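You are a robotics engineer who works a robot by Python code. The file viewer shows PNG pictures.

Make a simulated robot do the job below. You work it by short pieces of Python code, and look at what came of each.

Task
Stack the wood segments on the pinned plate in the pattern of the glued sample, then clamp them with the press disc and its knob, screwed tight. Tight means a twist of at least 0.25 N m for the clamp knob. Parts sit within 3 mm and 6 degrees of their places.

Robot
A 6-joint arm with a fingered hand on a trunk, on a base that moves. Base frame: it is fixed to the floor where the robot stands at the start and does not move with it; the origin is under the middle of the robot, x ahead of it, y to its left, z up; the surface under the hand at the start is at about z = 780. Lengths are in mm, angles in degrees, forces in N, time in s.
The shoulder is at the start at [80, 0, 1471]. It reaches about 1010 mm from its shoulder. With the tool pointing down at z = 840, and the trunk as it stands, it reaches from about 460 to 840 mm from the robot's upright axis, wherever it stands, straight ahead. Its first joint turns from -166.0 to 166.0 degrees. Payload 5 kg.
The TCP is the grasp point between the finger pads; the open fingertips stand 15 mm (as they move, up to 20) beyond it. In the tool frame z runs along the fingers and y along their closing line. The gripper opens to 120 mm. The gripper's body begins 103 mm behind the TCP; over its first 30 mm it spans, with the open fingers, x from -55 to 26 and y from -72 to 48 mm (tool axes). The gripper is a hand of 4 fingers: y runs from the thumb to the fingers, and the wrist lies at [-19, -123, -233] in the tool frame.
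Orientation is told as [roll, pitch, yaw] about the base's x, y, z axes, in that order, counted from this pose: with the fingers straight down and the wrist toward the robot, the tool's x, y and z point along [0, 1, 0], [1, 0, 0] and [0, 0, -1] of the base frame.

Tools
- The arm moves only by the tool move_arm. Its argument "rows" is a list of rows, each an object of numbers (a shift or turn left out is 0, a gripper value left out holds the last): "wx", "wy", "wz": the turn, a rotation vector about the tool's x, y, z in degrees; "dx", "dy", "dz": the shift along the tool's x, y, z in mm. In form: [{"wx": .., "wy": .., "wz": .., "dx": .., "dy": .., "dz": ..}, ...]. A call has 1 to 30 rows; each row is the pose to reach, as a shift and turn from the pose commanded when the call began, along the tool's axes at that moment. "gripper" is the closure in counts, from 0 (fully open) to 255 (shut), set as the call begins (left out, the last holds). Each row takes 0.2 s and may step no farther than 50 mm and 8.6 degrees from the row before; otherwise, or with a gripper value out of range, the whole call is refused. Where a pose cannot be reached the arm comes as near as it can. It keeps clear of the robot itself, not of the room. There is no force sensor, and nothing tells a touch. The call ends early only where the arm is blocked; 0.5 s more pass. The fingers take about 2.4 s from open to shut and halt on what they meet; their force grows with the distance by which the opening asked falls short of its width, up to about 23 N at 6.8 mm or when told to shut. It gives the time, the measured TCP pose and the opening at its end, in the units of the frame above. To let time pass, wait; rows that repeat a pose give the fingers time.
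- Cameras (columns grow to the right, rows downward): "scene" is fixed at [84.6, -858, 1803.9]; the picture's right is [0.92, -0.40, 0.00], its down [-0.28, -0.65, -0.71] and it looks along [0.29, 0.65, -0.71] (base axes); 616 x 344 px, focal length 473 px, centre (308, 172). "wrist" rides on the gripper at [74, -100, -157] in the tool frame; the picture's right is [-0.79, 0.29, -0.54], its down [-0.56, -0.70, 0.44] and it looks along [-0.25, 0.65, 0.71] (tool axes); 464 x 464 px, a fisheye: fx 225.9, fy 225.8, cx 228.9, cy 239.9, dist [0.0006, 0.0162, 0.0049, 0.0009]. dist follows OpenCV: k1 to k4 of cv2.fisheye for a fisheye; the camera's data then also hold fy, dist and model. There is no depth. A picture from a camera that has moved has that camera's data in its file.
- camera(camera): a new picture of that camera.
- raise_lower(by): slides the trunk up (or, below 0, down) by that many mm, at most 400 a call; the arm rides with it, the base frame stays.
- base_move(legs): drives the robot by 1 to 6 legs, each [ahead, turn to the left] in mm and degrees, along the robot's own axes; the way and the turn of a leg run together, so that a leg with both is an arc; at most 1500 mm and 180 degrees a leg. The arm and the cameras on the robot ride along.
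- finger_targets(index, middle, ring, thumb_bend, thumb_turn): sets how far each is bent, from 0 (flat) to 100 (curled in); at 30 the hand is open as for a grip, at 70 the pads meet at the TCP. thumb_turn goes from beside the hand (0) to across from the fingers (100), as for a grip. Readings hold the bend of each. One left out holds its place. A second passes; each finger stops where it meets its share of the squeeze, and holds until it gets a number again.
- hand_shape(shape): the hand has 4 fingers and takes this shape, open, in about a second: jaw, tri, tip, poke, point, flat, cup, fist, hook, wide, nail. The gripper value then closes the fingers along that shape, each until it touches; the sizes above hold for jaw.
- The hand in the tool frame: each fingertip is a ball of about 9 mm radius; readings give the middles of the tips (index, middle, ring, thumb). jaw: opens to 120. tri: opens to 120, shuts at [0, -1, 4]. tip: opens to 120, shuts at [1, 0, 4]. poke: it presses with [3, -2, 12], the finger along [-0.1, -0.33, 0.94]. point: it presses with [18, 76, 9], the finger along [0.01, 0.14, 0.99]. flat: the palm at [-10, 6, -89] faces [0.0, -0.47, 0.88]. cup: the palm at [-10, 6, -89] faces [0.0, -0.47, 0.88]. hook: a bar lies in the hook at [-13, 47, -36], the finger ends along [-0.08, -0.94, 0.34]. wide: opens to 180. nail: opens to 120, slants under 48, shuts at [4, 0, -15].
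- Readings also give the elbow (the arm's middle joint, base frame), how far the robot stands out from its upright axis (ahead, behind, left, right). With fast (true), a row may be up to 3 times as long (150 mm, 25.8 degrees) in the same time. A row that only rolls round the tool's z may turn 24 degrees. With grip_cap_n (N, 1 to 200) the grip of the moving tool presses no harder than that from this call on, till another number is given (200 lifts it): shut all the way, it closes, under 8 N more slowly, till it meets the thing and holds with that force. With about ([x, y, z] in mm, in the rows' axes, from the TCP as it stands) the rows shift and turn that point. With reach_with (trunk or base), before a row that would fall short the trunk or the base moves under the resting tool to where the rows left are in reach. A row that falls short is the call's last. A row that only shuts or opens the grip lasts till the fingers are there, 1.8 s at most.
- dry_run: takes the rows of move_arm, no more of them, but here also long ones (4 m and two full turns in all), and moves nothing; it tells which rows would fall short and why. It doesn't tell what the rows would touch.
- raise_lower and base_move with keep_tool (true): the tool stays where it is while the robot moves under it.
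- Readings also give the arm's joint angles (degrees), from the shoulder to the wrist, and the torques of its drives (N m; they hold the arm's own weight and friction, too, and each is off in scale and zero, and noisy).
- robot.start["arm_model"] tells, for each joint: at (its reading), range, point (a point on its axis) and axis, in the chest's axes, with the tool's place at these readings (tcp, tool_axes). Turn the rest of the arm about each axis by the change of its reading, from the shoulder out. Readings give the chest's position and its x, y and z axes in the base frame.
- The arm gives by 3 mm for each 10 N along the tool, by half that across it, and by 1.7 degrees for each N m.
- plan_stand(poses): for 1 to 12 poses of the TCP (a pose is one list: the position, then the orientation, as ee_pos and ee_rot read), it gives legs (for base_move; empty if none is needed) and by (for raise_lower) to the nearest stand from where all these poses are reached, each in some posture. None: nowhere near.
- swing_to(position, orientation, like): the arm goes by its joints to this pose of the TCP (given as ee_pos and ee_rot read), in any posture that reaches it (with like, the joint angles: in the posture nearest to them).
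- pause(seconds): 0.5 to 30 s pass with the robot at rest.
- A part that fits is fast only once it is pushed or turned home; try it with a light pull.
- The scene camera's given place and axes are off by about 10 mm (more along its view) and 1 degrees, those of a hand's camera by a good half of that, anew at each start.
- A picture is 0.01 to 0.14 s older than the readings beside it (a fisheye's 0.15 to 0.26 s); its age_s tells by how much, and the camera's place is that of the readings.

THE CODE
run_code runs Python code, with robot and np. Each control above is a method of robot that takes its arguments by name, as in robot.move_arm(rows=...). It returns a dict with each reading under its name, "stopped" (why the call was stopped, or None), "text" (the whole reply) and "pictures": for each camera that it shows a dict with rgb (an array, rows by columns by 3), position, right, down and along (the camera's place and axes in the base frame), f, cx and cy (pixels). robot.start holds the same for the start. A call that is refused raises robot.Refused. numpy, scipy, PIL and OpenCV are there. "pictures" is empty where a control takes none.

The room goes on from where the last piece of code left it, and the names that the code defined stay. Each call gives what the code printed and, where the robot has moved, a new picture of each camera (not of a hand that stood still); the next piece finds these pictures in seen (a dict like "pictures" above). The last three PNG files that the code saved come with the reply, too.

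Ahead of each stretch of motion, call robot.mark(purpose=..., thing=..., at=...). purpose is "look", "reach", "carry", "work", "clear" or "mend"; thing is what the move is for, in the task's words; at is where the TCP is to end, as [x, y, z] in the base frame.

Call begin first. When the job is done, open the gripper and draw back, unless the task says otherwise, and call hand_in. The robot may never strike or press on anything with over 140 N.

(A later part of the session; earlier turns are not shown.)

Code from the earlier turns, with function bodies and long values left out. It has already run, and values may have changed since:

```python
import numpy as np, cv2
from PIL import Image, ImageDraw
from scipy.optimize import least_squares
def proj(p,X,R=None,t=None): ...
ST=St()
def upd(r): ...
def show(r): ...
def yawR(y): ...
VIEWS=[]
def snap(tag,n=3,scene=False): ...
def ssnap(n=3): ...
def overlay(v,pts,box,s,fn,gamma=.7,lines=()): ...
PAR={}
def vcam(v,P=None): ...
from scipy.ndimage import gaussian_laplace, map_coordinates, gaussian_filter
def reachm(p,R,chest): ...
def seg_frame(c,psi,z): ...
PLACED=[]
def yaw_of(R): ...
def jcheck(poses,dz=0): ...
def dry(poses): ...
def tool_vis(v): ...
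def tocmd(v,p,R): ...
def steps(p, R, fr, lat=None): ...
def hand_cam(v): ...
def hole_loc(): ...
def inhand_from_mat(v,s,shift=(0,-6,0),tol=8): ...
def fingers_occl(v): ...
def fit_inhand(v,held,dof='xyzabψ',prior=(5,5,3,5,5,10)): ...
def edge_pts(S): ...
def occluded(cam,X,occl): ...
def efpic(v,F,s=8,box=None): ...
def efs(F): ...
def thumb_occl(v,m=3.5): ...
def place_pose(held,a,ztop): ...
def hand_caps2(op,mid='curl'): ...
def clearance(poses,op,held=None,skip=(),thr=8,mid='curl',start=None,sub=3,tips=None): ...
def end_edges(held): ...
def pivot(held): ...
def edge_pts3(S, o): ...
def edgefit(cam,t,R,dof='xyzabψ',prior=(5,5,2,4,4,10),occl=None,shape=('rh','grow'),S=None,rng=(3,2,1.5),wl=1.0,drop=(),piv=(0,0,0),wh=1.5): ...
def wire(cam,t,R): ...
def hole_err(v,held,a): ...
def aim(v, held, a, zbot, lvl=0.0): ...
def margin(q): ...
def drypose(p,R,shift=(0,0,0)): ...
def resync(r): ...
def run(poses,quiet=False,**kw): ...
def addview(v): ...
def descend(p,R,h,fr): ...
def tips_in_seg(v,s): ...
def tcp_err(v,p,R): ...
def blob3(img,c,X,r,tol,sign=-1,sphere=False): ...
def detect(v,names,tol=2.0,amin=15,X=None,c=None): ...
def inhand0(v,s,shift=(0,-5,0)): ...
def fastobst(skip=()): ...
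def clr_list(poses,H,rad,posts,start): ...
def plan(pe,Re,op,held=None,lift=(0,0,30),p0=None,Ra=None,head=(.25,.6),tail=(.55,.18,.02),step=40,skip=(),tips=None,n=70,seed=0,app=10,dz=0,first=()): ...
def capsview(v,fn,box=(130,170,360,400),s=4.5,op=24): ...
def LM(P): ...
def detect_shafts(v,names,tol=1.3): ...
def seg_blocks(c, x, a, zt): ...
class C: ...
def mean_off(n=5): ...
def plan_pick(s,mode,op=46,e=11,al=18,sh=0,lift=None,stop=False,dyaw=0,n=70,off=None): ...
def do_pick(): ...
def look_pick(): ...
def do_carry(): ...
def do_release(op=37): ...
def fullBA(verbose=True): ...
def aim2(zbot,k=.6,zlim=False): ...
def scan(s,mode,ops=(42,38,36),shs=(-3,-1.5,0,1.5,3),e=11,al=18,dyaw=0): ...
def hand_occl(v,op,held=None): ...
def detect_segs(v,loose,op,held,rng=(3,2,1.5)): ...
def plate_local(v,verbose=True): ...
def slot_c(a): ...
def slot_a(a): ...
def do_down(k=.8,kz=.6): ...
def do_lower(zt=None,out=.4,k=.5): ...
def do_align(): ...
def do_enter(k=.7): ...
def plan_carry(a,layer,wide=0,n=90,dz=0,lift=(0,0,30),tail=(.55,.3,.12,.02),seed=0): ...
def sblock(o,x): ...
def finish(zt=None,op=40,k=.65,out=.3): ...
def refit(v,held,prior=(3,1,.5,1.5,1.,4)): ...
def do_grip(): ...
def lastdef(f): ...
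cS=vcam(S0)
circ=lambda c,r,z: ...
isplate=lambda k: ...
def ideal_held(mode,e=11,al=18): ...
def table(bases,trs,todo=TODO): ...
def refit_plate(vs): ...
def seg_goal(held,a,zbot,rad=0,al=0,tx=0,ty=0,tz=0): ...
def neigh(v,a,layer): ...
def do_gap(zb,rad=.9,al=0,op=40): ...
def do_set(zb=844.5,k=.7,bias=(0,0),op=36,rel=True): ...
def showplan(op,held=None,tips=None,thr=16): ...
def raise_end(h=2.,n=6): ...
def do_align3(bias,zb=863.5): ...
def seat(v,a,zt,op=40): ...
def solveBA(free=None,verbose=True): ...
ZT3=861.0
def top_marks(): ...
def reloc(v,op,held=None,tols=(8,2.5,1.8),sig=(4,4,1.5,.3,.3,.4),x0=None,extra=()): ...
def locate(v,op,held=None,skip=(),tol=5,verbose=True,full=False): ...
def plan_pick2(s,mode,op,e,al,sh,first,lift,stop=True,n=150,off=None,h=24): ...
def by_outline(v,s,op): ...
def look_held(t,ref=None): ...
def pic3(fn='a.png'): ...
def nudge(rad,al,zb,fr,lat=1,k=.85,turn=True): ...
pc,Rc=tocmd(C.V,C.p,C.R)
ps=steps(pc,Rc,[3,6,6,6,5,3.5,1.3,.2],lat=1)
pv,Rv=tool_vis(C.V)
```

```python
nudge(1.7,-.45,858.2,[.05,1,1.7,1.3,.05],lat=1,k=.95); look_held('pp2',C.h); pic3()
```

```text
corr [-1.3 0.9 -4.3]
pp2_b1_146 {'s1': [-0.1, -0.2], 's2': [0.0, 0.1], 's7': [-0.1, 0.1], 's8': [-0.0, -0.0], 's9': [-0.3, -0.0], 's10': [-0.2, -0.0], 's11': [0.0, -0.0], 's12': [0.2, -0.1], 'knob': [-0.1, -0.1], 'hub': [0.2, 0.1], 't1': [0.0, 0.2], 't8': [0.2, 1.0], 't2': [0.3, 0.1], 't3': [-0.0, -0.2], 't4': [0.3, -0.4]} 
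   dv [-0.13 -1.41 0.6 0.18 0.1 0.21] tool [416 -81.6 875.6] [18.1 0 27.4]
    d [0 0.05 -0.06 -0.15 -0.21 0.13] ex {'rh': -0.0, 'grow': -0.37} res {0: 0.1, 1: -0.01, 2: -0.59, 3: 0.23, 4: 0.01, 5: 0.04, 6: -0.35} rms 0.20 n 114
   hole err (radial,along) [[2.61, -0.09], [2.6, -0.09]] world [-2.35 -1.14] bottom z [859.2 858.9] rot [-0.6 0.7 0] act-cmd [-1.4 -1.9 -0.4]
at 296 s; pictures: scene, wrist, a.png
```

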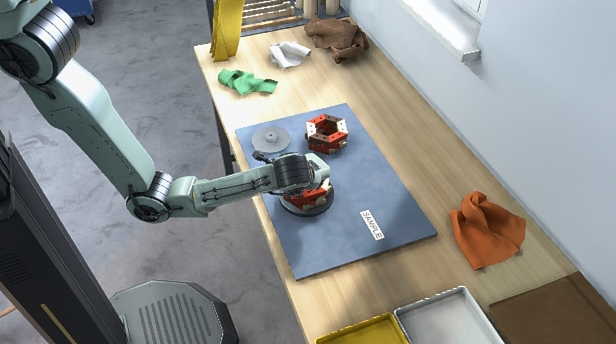

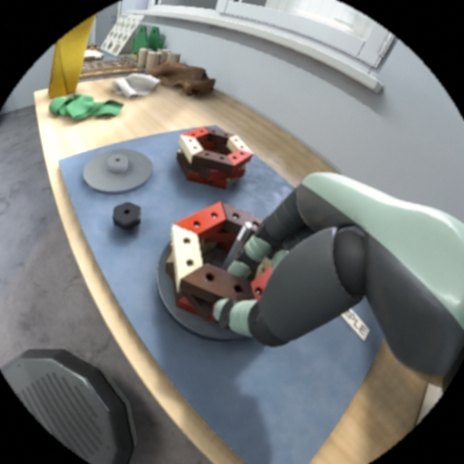

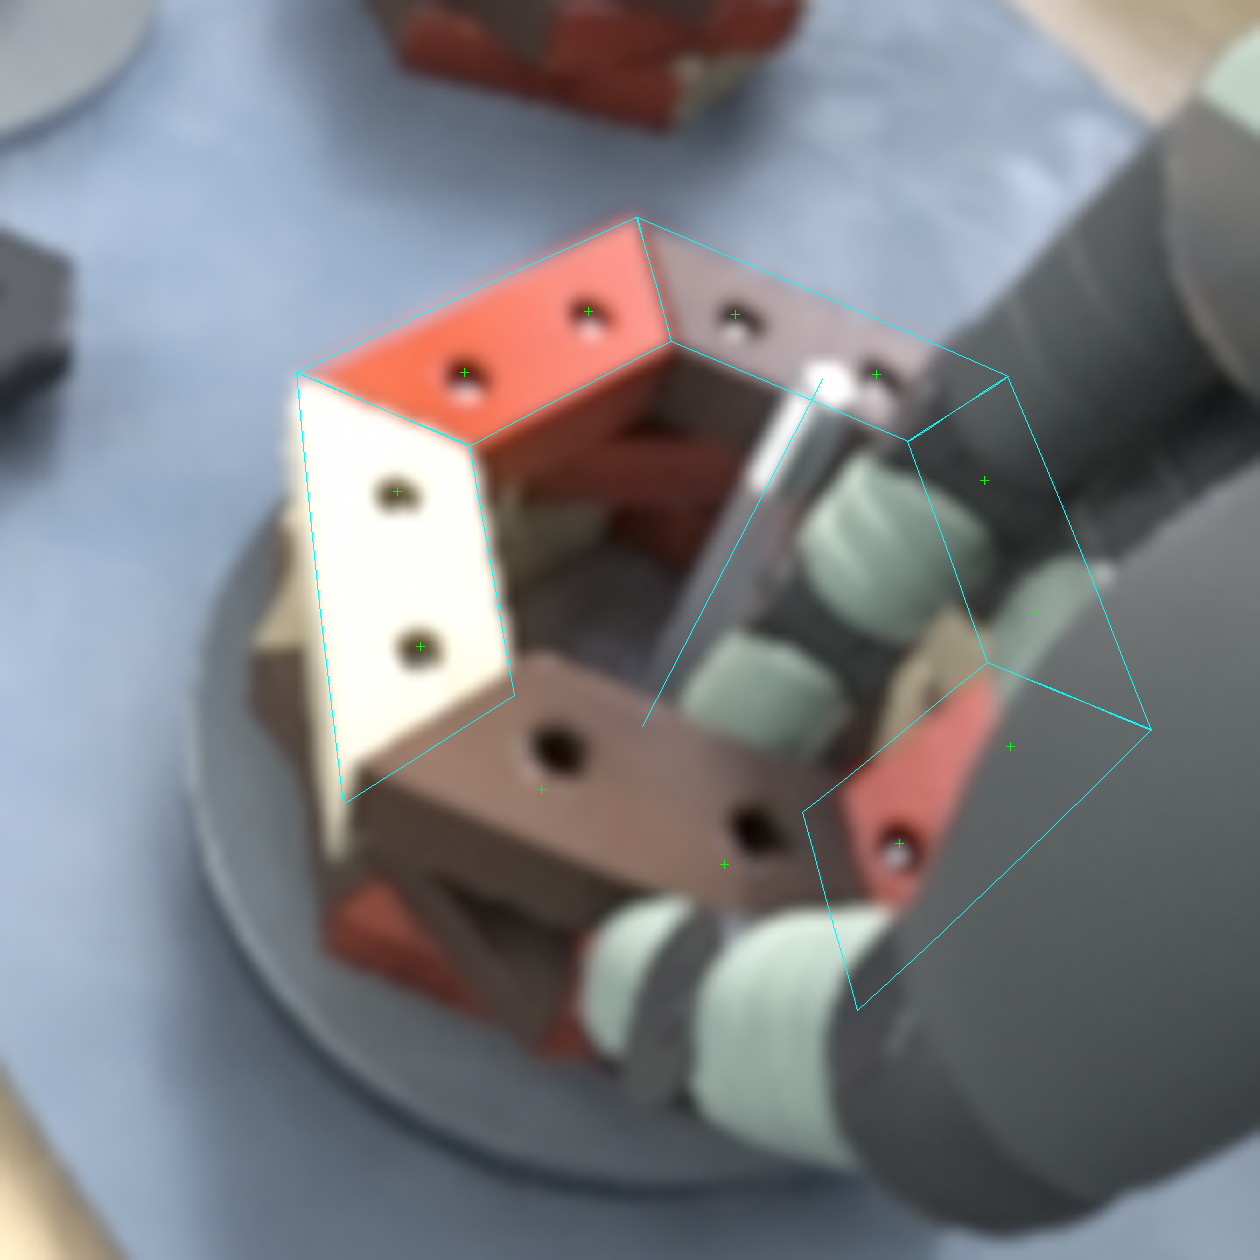

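```python
nudge(.35,-.15,852.5,[.7,1,1.5,2,1.3,.05],lat=2,k=.95); look_held('in',C.h); pic3()
```

```text
corr [1.9 1.1 -6.5]
in_b1_147 {'s1': [0.0, -0.1], 's2': [0.1, 0.1], 's5': [0.2, 0.1], 's6': [0.2, 0.1], 's7': [-0.0, 0.0], 's8': [-0.1, -0.1], 's9': [-0.1, 0.1], 's10': [-0.2, 0.0], 's11': [-0.1, -0.1], 's12': [0.1, -0.1], 'knob': [-0.2, -0.0], 'hub': [0.0, 0.0], 't1': [-0.0, -0.3], 't2': [0.1, -0.2], 't3': [0.1, 0.0], 't4': [0.2, -0.1], 't5': [0.3, 0.2]} 
   dv [0.49 -0.64 1.5 0.15 0.19 0.1] tool [418.7 -79.9 867.7] [18.1 0.1 27.4]
    d [-0.15 -0.01 -0.17 0.07 -0.05 0.3] ex {'rh': -0.02, 'grow': -0.31} res {0: 0.1, 1: -0.05, 2: -0.55, 3: 0.34, 4: 0.01, 5: -0.04, 6: -0.19} rms 0.18 n 111
   hole err (radial,along) [[-0.66, -0.3], [-0.81, -0.3]] world [0.51 0.61] bottom z [851.1 850.8] rot [-0.6 0.6 0.3] act-cmd [-0.5 -1.2 -1.8]
at 298 s; pictures: scene, wrist, a.png
```

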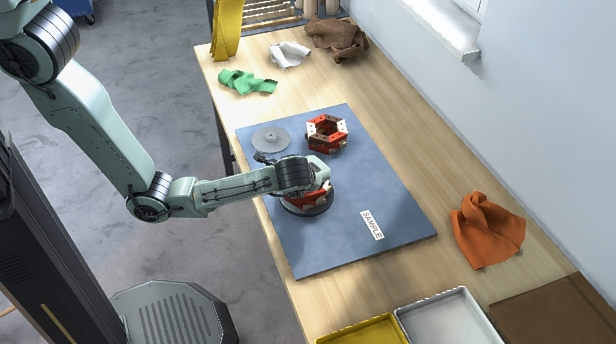

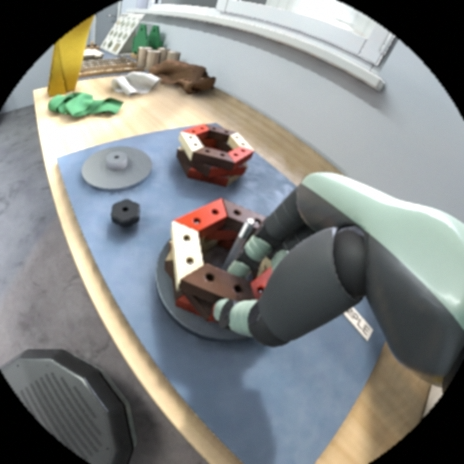

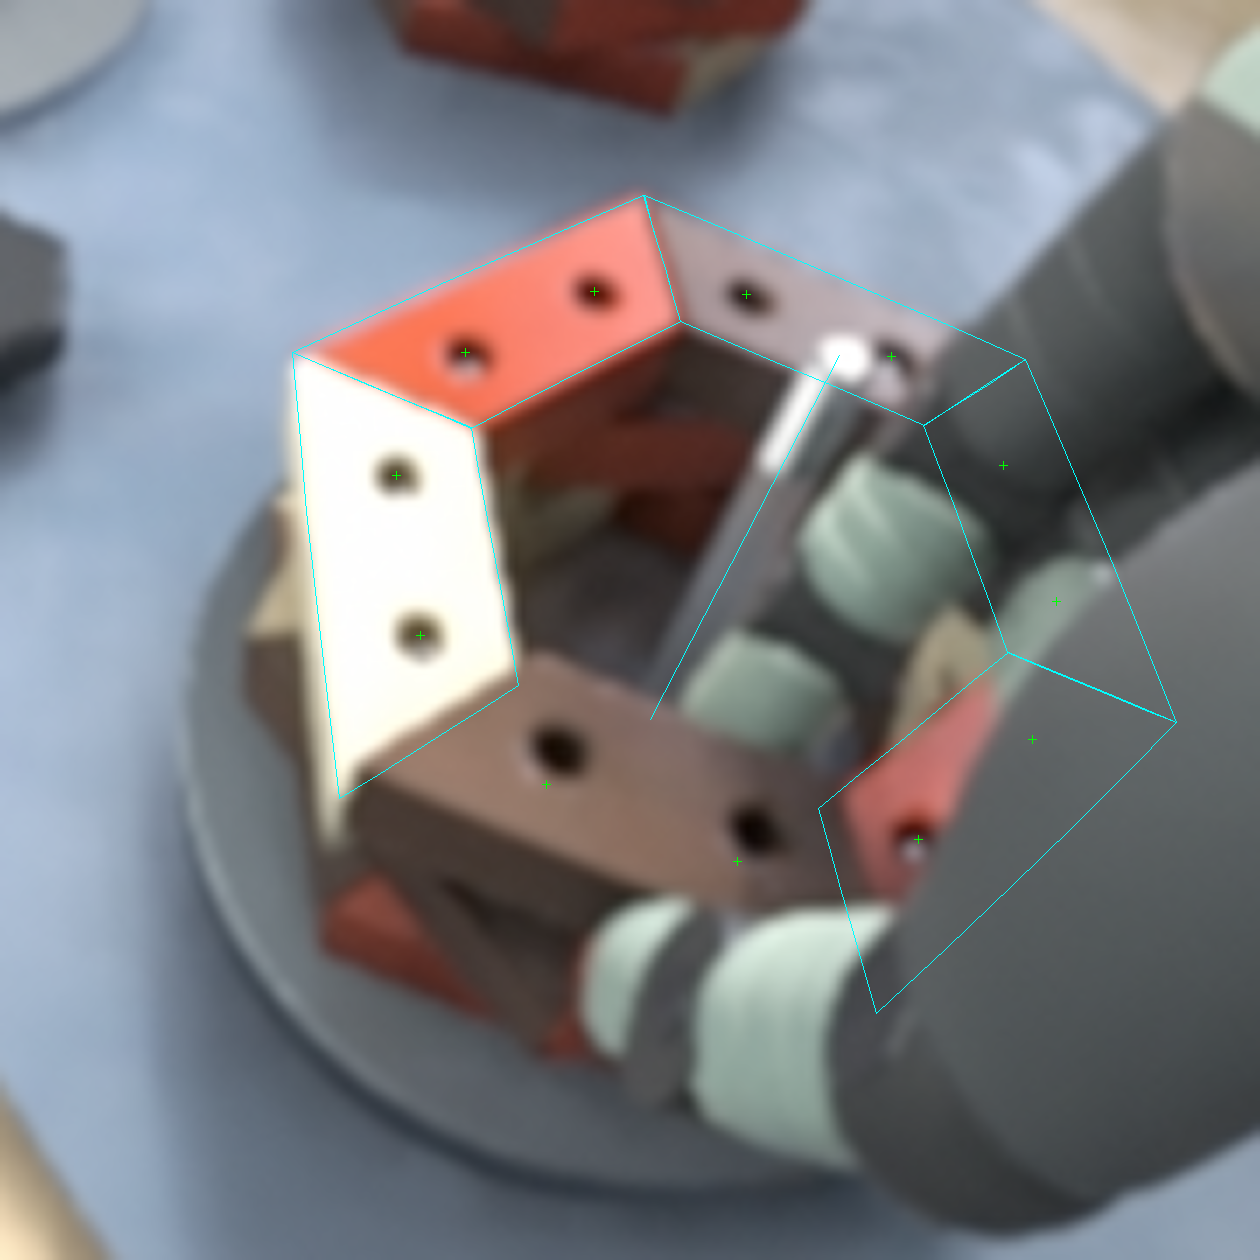

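```python
nudge(.1,0,844.5,[1.5,2,2,1,.05],lat=2,k=.8,turn=False)
C.V=snap('dn_b1_%d'%len(VIEWS)); locate(C.V,24,C.h); h2,F=refit(C.V,C.h,prior=(3,1,2,4,2,4)); e,z=hole_err(C.V,h2,C.a)
if z<848.5: do_release(31); seat(C.V,-152,ZT3,31)
```

```text
corr [-0.5 -0.6 -6.4]
dn_b1_148 {'s1': [0.1, -0.2], 's2': [-0.1, 0.1], 's7': [0.1, 0.1], 's8': [0.2, 0.0], 's9': [-0.1, -0.1], 's10': [-0.2, 0.0], 'knob': [-0.3, 0.0], 'hub': [0.2, 0.0], 't1': [-0.3, 0.0], 't2': [0.2, 0.1], 't3': [-0.0, -0.2], 't4': [0.1, -0.1], 't5': [0.5, 0.2]} 
   dv [0.05 -1.56 0.57 0.06 0.09 0.29] tool [417.2 -80.3 861] [18 -0 27.4]
    shifted -2.2
    d [1.51 0.35 0.73 5.75 -2.63 -1.08] ex {'rh': -0.32, 'grow': 0.02} res {0: -0.01, 1: -0.19, 2: -0.16, 3: 0.13, 4: -0.24, 5: 0.27, 6: -0.87} rms 0.23 n 109
   hole err (radial,along) [[0.41, 1.13], [0.71, 1.01]] world [0 -1.21] bottom z [842.9 845.3] rot [5.3 -2 -0.8] act-cmd [-1.5 -1.1 -2.1]
t 300.5 pos [415.9, -79.3, 860.2] rot [17.9, -0.1, 27.2] cmd [418.7 -79.2 863] [18.1 0.3 27.4] open 30.8 stop None
   tips [[1.0, 23.2, 5.1], [-10.6, -4.0, -62.9], [-33.1, -9.3, -68.5], [-0.1, -24.8, 3.5]] q [29.6, 10.1, 0.0, 102.8, 40.5, -100.4, -38.6] chest z 1374.5
rel_b1_149 {'s1': [0.0, -0.1], 's2': [-0.1, 0.1], 's5': [0.2, 0.0], 's6': [0.2, -0.1], 's7': [-0.1, -0.0], 's8': [0.1, 0.0], 's9': [-0.1, 0.1], 's10': [-0.2, 0.0], 's11': [-0.0, -0.0], 's12': [-0.0, -0.0], 'knob': [-0.2, -0.1], 'hub': [0.0, 0.1], 't1': [-0.3, 0.2], 't2': [0.3, 0.0], 't3': [-0.1, -0.2], 't4': [0.1, -0.2], 't5': [0.8, 0.0]} 
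   dv [-0.23 -1.82 0.73 0.05 0.14 0.26] tool [416.3 -80.4 860.9] [18.1 0.1 27.4]
   seat d [2.97 -0.09 4.56 0.66 -2.39 0.01] ex {} res {0: -0.0, 1: -0.06, 2: 0.07, 3: -0.06, 6: -0.62} rms 0.09 n 73
at 301 s; pictures: scene, wrist, c.png
```

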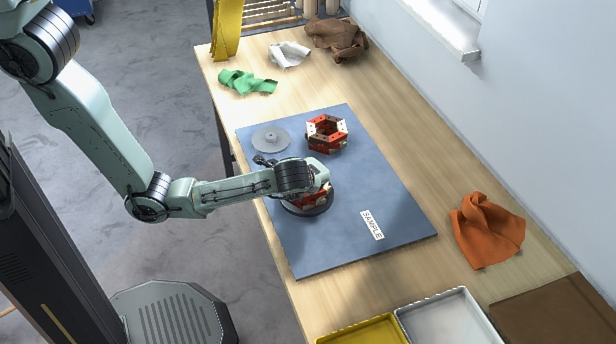

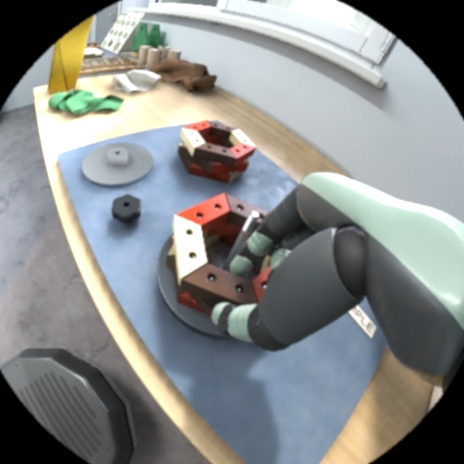

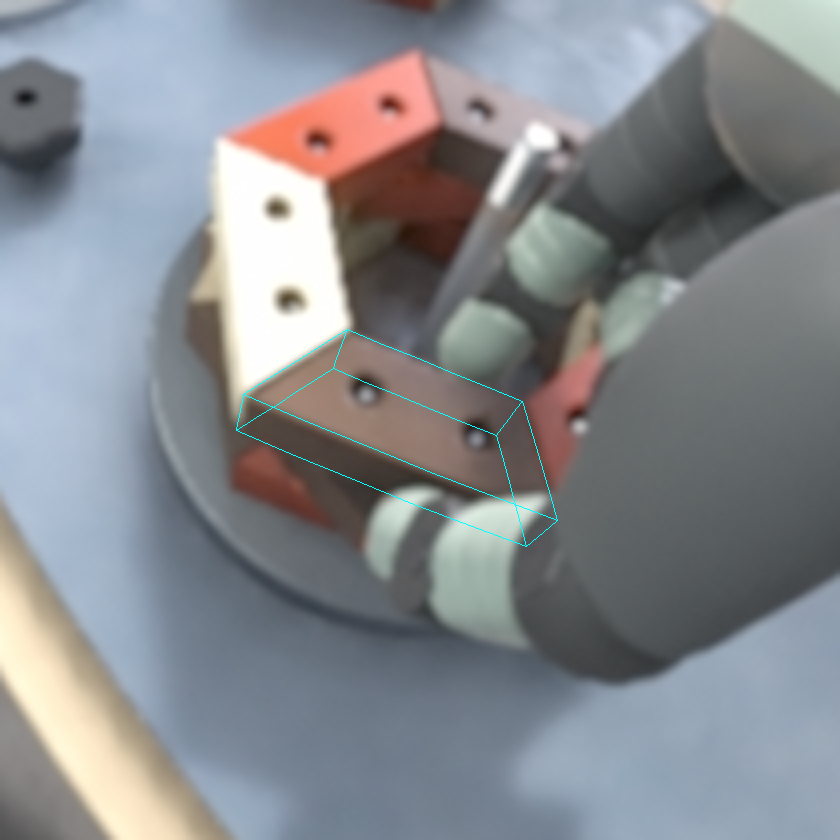

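```python
def best_views(X,n=6,maxel=90):
    out=[]
    for v in VIEWS:
        if 'v_'+v['tag'] not in PAR or v.get('model')!='fisheye': continue
        c=vcam(v); d=X-c['position']; L=np.linalg.norm(d); uv=proj(c,X); el=np.degrees(np.arcsin(-d[2]/L))
        if d@c['along']>0 and uv.min()>25 and uv.max()<440 and np.hypot(*(uv-232))<235 and el<maxel and not occluded(c,np.array([X,X+[15,0,0],X-[15,0,0],X+[0,15,0],X-[0,15,0]]),hand_occl(v,30)).any(): out.append((round(L),round(el),v['tag'],v))
    out.sort(key=lambda x:x[0]); return out[:n]
for nm in ('hub','knob'):
    print(nm,PAR[nm].round(1),[x[:3] for x in best_views(PAR[nm],8)],[x[:3] for x in best_views(PAR[nm],5,40)])
def crop(v,X,half,s,lines=()):
    c=vcam(v); u=proj(c,X).round().astype(int); pad=dict(v); pad['rgb']=np.pad(v['rgb'],((80,80),(80,80),(0,0)))
    return overlay(pad,[],(u[0]+80-half,u[1]+80-half,u[0]+80+half,u[1]+80+half),s,None,.75,lines=[proj(c,l)+80 for l in lines])
def sheet(ims,fn,nc=3):
    w,h=ims[0].size; im=Image.new('RGB',(w*nc,h*((len(ims)+nc-1)//nc)))
    for i,x in enumerate(ims): im.paste(x,(w*(i%nc),h*(i//nc)))
    im.save(fn)
H=PAR['hub']; vs=best_views(H,3)+best_views(H,3,42)
sheet([crop(x[3],H-[0,0,15],60,5,[circ(H,15,H[2]),circ(H,15,796.5),circ(H,62,796.5),circ(H,5,H[2])]) for x in vs],'a.png')
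K=PAR['knob']; vs=best_views(K,3)+best_views(K,3,42)
sheet([crop(x[3],K-[0,0,8],30,10,[circ(K,20,K[2]),circ(K,4,K[2])]) for x in vs],'b.png')
```

```text
hub [449.2 210.1 814.6] [(195, 54, 'at_r2'), (195, 54, 'grip_r2'), (249, 59, 'pre_r2'), (249, 59, 'pre_r2b'), (276, 41, 'pre_r3b'), (337, 39, 'rel_b6_109'), (338, 39, 'dn_b6_108'), (342, 30, 'dn_r3')] [(337, 39, 'rel_b6_109'), (338, 39, 'dn_b6_108'), (342, 30, 'dn_r3'), (342, 30, 'rel_r3'), (351, 33, 'dn_r1_82')]
knob [407.6 92.9 814.8] [(158, 85, 'at_r2'), (158, 85, 'grip_r2'), (195, 81, 'dn_c6_67'), (195, 81, 'rel_c6_68'), (204, 73, 'rel_c4_54'), (205, 73, 'dn_c4_53'), (211, 59, 'pre_r3b'), (213, 88, 'pre_r2')] [(266, 36, 'at_r3b'), (268, 37, 'at_r3'), (304, 40, 'dn_r2'), (304, 40, 'rel_r2'), (319, 38, 'in_r5_93')]
at 301 s; pictures: a.png, b.png
```

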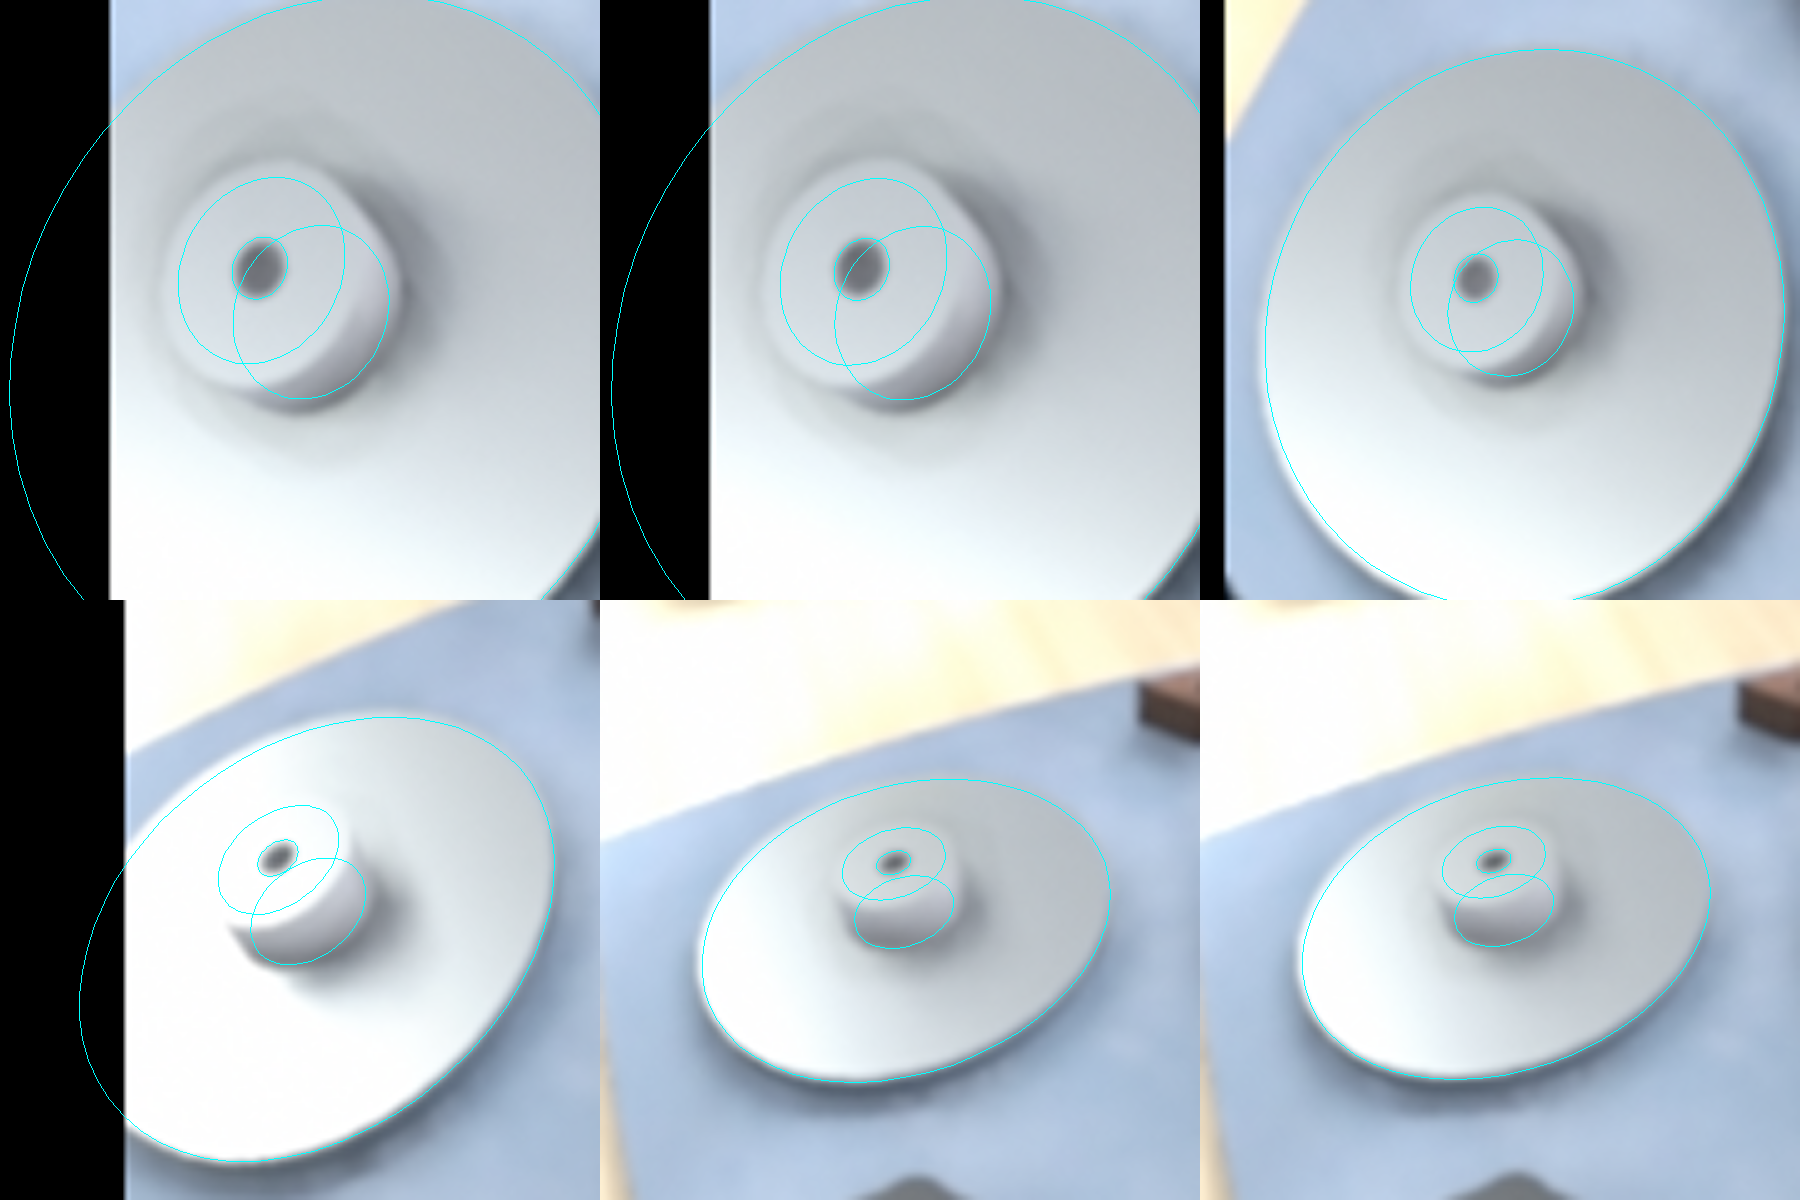

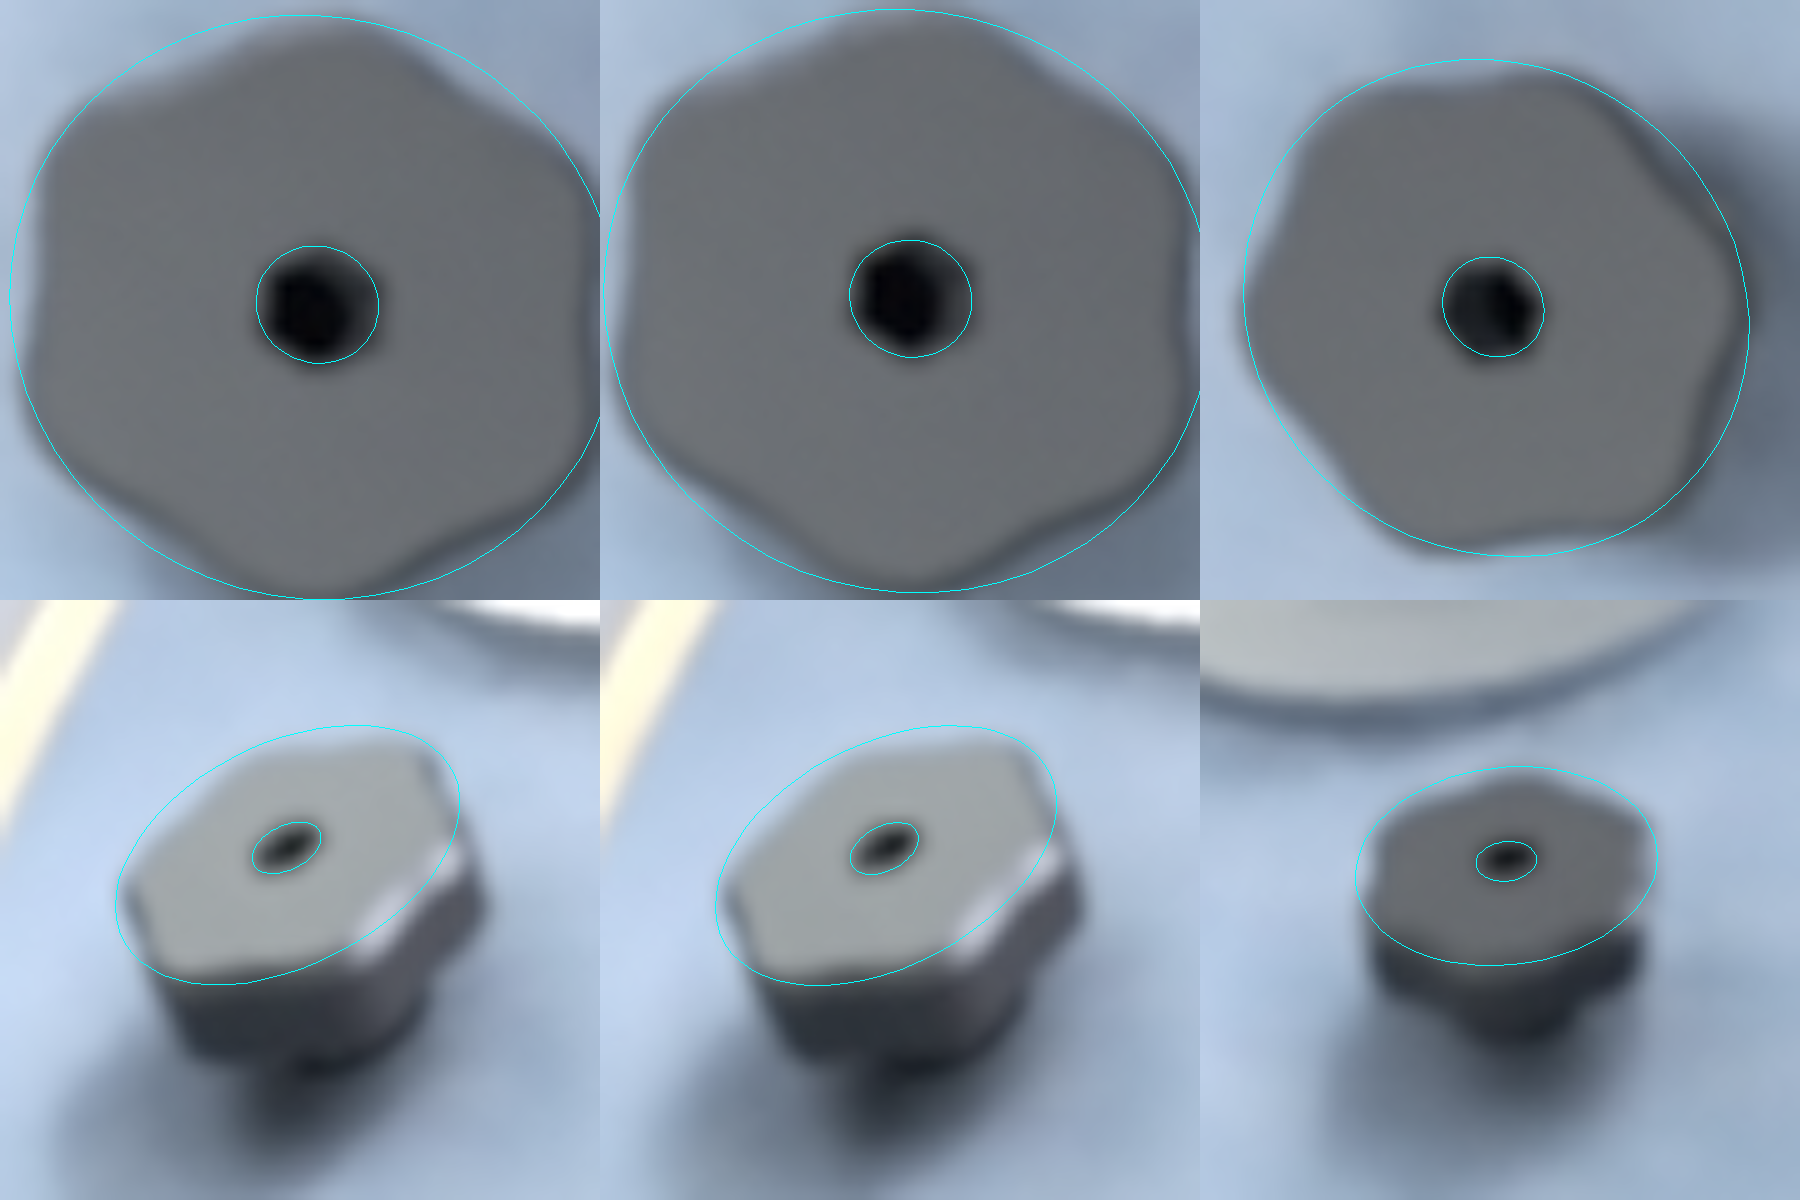

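```python
RT=np.r_[PAR['pl'][:2],895.]
new=[v for v in VIEWS if v.get('model')=='fisheye' and 'v_'+v['tag'] in PAR and v['tag'].split('_')[-1].isdigit() and int(v['tag'].split('_')[-1])>=79]
cand=[]
for v in new:
    c=vcam(v); d=RT-c['position']; L=np.linalg.norm(d); uv=proj(c,RT); el=np.degrees(np.arcsin(-d[2]/L))
    if d@c['along']>0 and uv.min()>25 and uv.max()<440 and np.hypot(*(uv-232))<235 and not occluded(c,np.array([RT,RT-[0,0,30]]),hand_occl(v,30)).any(): cand.append((round(L),round(el),v['tag'],v))
print([x[:3] for x in sorted(cand,key=lambda x:x[0])])
pick=[x for x in cand if x[2] in('at_r5_84','at_r5_85','grip_r5_86','in_r5_93','rel_r5_94','in_c5_138','pp_b1_144','rel_r6_132','pp_r5_87')][:6]
def rodlines(c,r,z0,z1):
    b=np.cross(RT-c['position'],[0,0,1.]); b/=np.linalg.norm(b); return [np.array([np.r_[RT[:2],z0]+s*r*b,np.r_[RT[:2],z1]+s*r*b]) for s in(-1,1)]
sheet([crop(x[3],RT-[0,0,8],25,12,[circ(RT,4,901)]+rodlines(vcam(x[3]),4,876,880)+rodlines(vcam(x[3]),5,862,866)) for x in pick],'a.png'); print([x[:3] for x in pick])
```

```text
[(84, 67, 'grip_r5_86'), (85, 67, 'at_r5_85'), (107, 71, 'at_r5_84'), (121, 68, 'dn_r1_82'), (121, 68, 'rel_r1_83'), (127, 70, 'dn_b2_101'), (128, 70, 'rel_b2_102'), (135, 71, 'rel_c1_115'), (137, 72, 'dn_c1_114'), (138, 71, 'dn_r4_120'), (138, 71, 'rel_r4_121'), (140, 69, 'rel_b6_109'), (141, 69, 'dn_b6_108'), (143, 71, 'in_r1_81'), (143, 72, 'in_b2_100'), (154, 72, 'pp2_r1_80'), (155, 74, 'pp2_b2_99'), (156, 74, 'pp2_c1_113'), (157, 74, 'pp_b2_98'), (157, 71, 'pp2_b6_107'), (157, 74, 'pp2_r4_119'), (159, 74, 'pp_r1_79'), (159, 74, 'pp_r4_118'), (161, 71, 'pp_b6_106'), (161, 74, 'pp_c1_112'), (184, 38, 'rel_r5_94'), (185, 39, 'in_r5_93'), (186, 40, 'dn_r5_90'), (186, 40, 'stuck_91'), (188, 40, 'pp2_r5_92'), (191, 42, 'dn_r6_130'),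 (191, 41, 'rel_r6_131'), (191, 41, 'rel_r6_132'), (192, 43, 'dn_c5_139'), (192, 43, 'rel_c5_140'), (193, 42, 'dn_b1_148'), (194, 42, 'rel_b1_149'), (195, 43, 'pp2_r6_129'), (196, 44, 'in_r5_89'), (197, 45, 'in_c5_138'), (197, 44, 'in_b1_147'), (199, 43, 'dn_r6_128'), (202, 46, 'pp2_c5_137'), (205, 45, 'pp2_b1_146'), (206, 46, 'pp2_r5_88'), (206, 48, 'pp_r6_125'), (206, 46, 'pp2_b1_145'), (207, 47, 'pp_r5_87'), (207, 48, 'pp_c5_136'), (208, 46, 'pp2_r6_126'), (209, 47, 'pp2_r6_127'), (210, 48, 'pp_b1_144'), (306, 15, 'at_b6_104'), (306, 14, 'grip_b6_105'), (315, 20, 'at_b6_103'), (433, 10, 'at_b1_142'), (433, 10, 'grip_b1_143'), (436, 14, 'at_b1_141')]
[(107, 71, 'at_r5_84'), (85, 67, 'at_r5_85'), (84, 67, 'grip_r5_86'), (207, 47, 'pp_r5_87'), (185, 39, 'in_r5_93'), (184, 38, 'rel_r5_94')]
at 301 s; pictures: a.png
```

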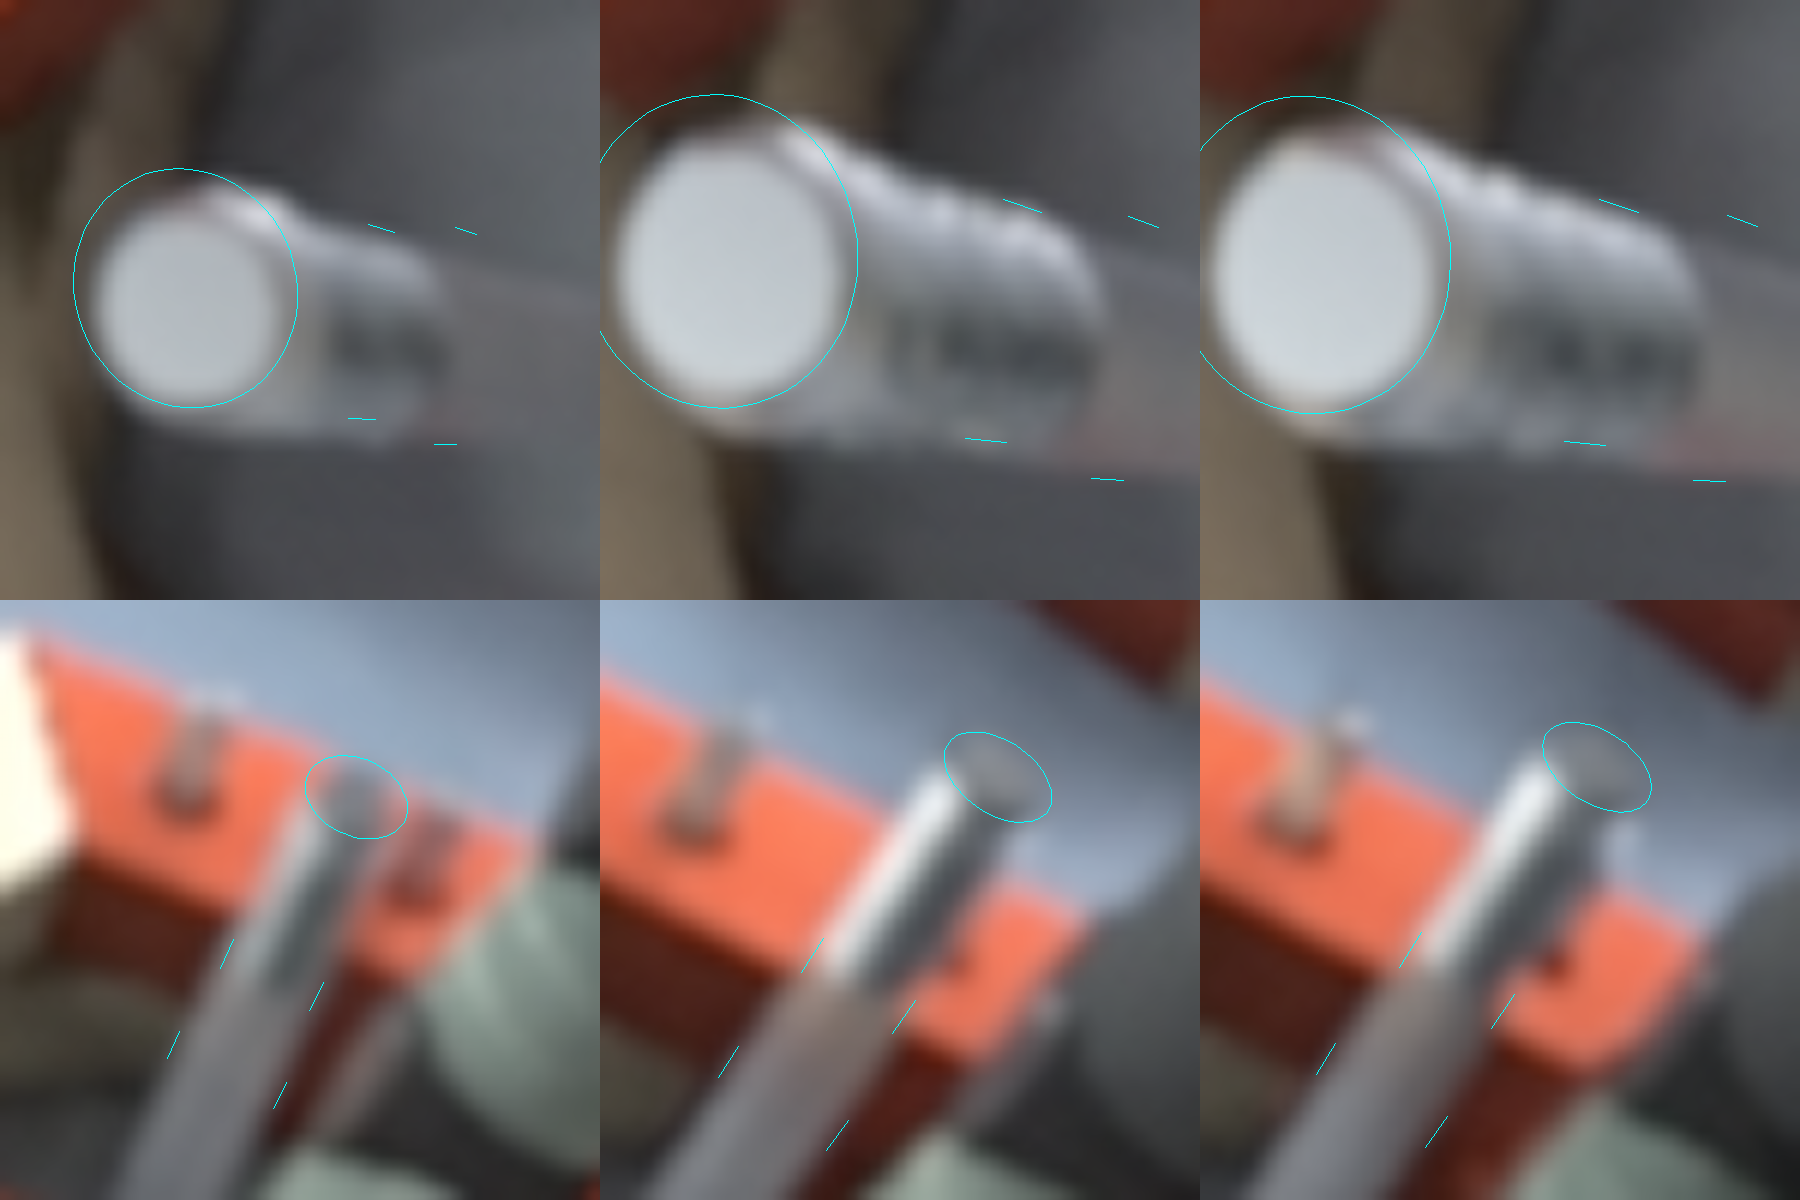

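```python
def circ_edges(cam,X,N,rng,occl=None,pol=None,gmin=3):
    uv=proj(cam,X); n=proj(cam,X+.2*N)-uv; T=np.gradient(uv,axis=0); T/=np.linalg.norm(T,axis=1,keepdims=True); m=np.c_[T[:,1],-T[:,0]]; m*=np.sign((m*n).sum(1))[:,None]
    s=np.arange(-rng-1,rng+1.01,.125); G=uv[:,None]+m[:,None]*s[None,:,None]
    I=np.stack([map_coordinates(cam['rgb'][...,ch].astype(float),[G[...,1],G[...,0]],order=3,mode='nearest') for ch in range(3)],-1)
    D=I[:,8:]-I[:,:-8]; s2=s[4:-4]; g=np.linalg.norm(D,axis=2) if pol is None else pol*D.sum(2)/1.73
    j=g.argmax(1); ok=(j>0)&(j<len(s2)-1)&(g.max(1)>gmin)&(uv.min(1)>4)&(uv.max(1)<459)&(np.hypot(*(uv-232).T)<256)
    if occl is not None: ok&=~occluded(cam,X,occl)
    return uv+m*s2[j][:,None],m,ok,np.clip(g.max(1)/15,0,1)
A=np.radians(np.arange(0,360,12)); U=np.c_[np.cos(A),np.sin(A),0*A]
use=[x[3] for x in cand if x[2] in('at_r5_84','at_r5_85','grip_r5_86','dn_b1_148','rel_b1_149','in_b1_147','pp2_b1_146','pp2_b1_145','pp_b1_144')]
x=np.r_[RT[:2],900.5,3.2]
for rg in (2.5,1.5,1.2):
    Es=[circ_edges(vcam(v),x[:3]+x[3]*U,U,rg,pol=-1,gmin=8) for v in use]
    f=lambda x:np.concatenate([(((proj(vcam(v),x[:3]+x[3]*U)-E)*m).sum(1)*w)[ok] for v,(E,m,ok,w) in zip(use,Es)])/.4
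    so=least_squares(f,x,loss='soft_l1'); x=so.x
print('rod top',x.round(2),PAR['pl'][:2].round(2),len(so.fun),np.median(np.abs(so.fun)).round(2))
ROD=x[:3].copy()
HUB=PAR['hub'].copy(); yd=20
C.p=np.r_[HUB[:2],812.3]; C.R=yawR(yd); d,Q=mean_off(6); print(d.round(1))
sx=-yawR(yaw_of(ST.cR))[:,0]; pre=[(ST.cp+sx*2+[0,0,4],ST.cR),(ST.cp+sx*4.5+[0,0,16],ST.cR)]
C.ps=pre+plan(C.p+d+[0,0,32],C.R@Q,31,lift=sx*3+[0,0,28],p0=pre[-1][0],head=(.5,.7),tail=(.55,.25,.08),n=250,app=10)
showplan(31,thr=25); print(dry(C.ps)[:25]); d2=np.mean([tool_vis(v)[0]-v['cp'] for v in VIEWS[-2:]],0)
print([clearance([(p+d2,R)],31,thr=25,skip=('mat',)) for p,R in C.ps[:8]])
ch=np.array(ST.r['chest position']); print([[round(reachm(np.r_[P[:2],z],yawR(y),ch+[0,0,dz])[0]) for y in(-30,0,20,40)] for P,z,dz in((HUB,812,0),(ROD,925,110),(ROD,882,110),(PAR['knob'],812,110),(ROD,925,180))])
```

```text
rod top [454.17 -49.41 902.16 3.16] [454.55 -48.49] 264 0.76
[1.3 1.2 1.4]
   plan rows 13 clear [6 15 22 23 33 41 53 75 73 36 25 19 17] joints (np.float64(7.3), 1, np.float64(7.1), array([-22, 6, 109, -1, -78, 2]))
[[420.0, -81.0, 867.0], [421.0, -83.0, 879.0], [422.0, -85.0, 899.0], [409.0, -86.0, 921.0], [402.0, -61.0, 923.0], [407.0, -25.0, 917.0], [412.0, 10.0, 911.0], [417.0, 45.0, 904.0], [423.0, 80.0, 897.0], [429.0, 115.0, 888.0], [436.0, 148.0, 876.0], [443.0, 181.0, 862.0], [448.0, 200.0, 852.0], [450.0, 208.0, 847.0], [451.0, 211.0, 846.0]]
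{'rod': (2.4, 'ix', 0), 'pins': (11.9, 'ix', 0), 'placed': (2.1, 'ix', 0), 'disc': (16.2, 'ix', 14)}
every row is in reach
fin
[{'rod': (3.7, 'ix', 0), 'pins': (12.2, 'ix', 0), 'placed': (2.1, 'ix', 0)}, {'rod': (5.9, 'ix', 0), 'pins': (17.3, 'ix', 0), 'placed': (8.0, 'ix', 0)}, {'rod': (10.5, 'ix', 0)}, {}, {'rod': (24.1, 'ix', 0)}, {}, {}, {}]
[[25, 33, 32, 35], [25, 25, 30, 27], [24, 24, 29, 33], [20, 14, 16, 21], [24, 23, 28, 36]]
at 301 s; pictures: scene, wrist
```

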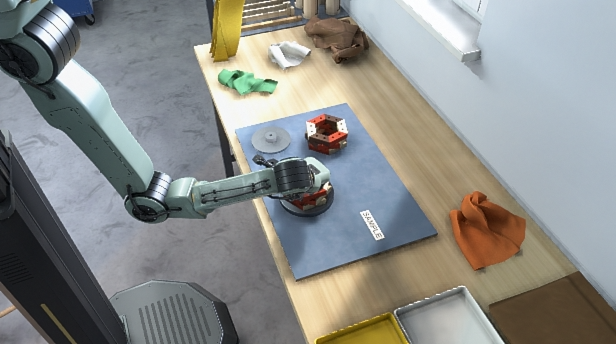

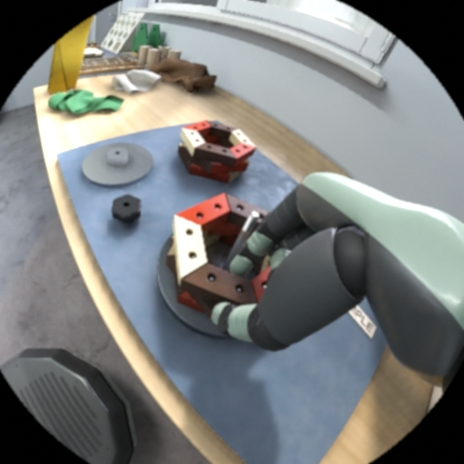

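```python
robot.mark(purpose='reach',thing='press disc',at=[float(x) for x in C.p])
run(C.ps)
r=robot.hand_shape(shape='tri'); upd(r); show(r); print(r['text'][:400])
C.V=snap('pre_disc_%d'%len(VIEWS),n=4); locate(C.V,110); print(tcp_err(C.V,C.p,C.R))
c=vcam(C.V); overlay(C.V,[],(60,120,400,460),3,'a.png',.8,lines=[proj(c,l) for l in (circ(HUB,18,HUB[2]),circ(HUB,62,796.5),circ(HUB,4.7,HUB[2]))])
Sn=ssnap(6); L=[]
for a,zt,s in PLACED[12:]: L+=wire(cS,*seg_frame(slot_c(a),a,ZT3))[::3]
a_=overlay(Sn,[],(270,152,345,222),12,None,.8); b_=overlay(Sn,[],(270,152,345,222),12,None,.8,lines=L); sheet([a_,b_],'b.png',2)
```

```text
t 304.0 pos [450.3, 211.4, 846.0] rot [0.0, 0.1, 20.0] cmd [450.6 211.2 845.7] [-0 0.3 19.9] open 28.1 stop None
   tips [[1.0, 23.2, 5.1], [-11.0, -4.2, -55.9], [-32.6, -9.0, -66.0], [-0.3, -25.4, 3.6]] q [-21.9, 5.8, 0.0, 108.8, -1.2, -77.7, 1.9] chest z 1374.5
t 304.9 pos [450.5, 211.4, 845.9] rot [0.1, 0.1, 20.0] cmd [450.6 211.2 845.7] [-0 0.3 19.9] open 112.2 stop None
   tips [[10.3, 65.6, 5.3], [-12.4, 65.5, 5.3], [-32.6, -9.0, -66.0], [0.2, -67.2, 3.0]] q [-21.8, 5.8, 0.0, 108.7, -1.2, -77.6, 1.9] chest z 1374.5
time_s: 304.9
ee_pos: [450.5, 211.4, 845.9]
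ee_rot: [0.1, 0.1, 20.0]
opening: 112.2
shape: tri
bend: [31.0, 32.0, 95.0, 34.0, 98.0]
fingertips: [[10.3, 65.6, 5.3], [-12.4, 65.5, 5.3], [-32.6, -9.0, -66.0], [0.2, -67.2, 3.0]]
joint angles: [-21.8, 5.8, 0.0, 108.7, -1.2, -77.6, 1.9]
joint torques: [2.48, 12.94, 0.39, 9.44, 0.55, 1.41, -0.05]
elbow: [40.3, 27.4, 973.7]
trunk travel left (down, up): [
pre_disc_150 {'knob': [-0.1, -0.0], 't0': [-0.2, 0.3], 't1': [-0.0, 0.0], 't11': [-0.1, 0.3], 't2': [0.1, 0.2], 't3': [0.0, 0.1], 't4': [0.4, 0.2], 'rd_850': 0.1, 'rd_876': 0.5} 
   dv [-0.89 1.13 -0.54 0.06 0.1 0.17] tool [450.6 212.3 846] [0.2 0.1 20.1]
tcp err (x,y,up) [1.7 2 33.7] rot [0.2 0.2 0.1]
at 309 s; pictures: scene, wrist, a.png, b.png
```

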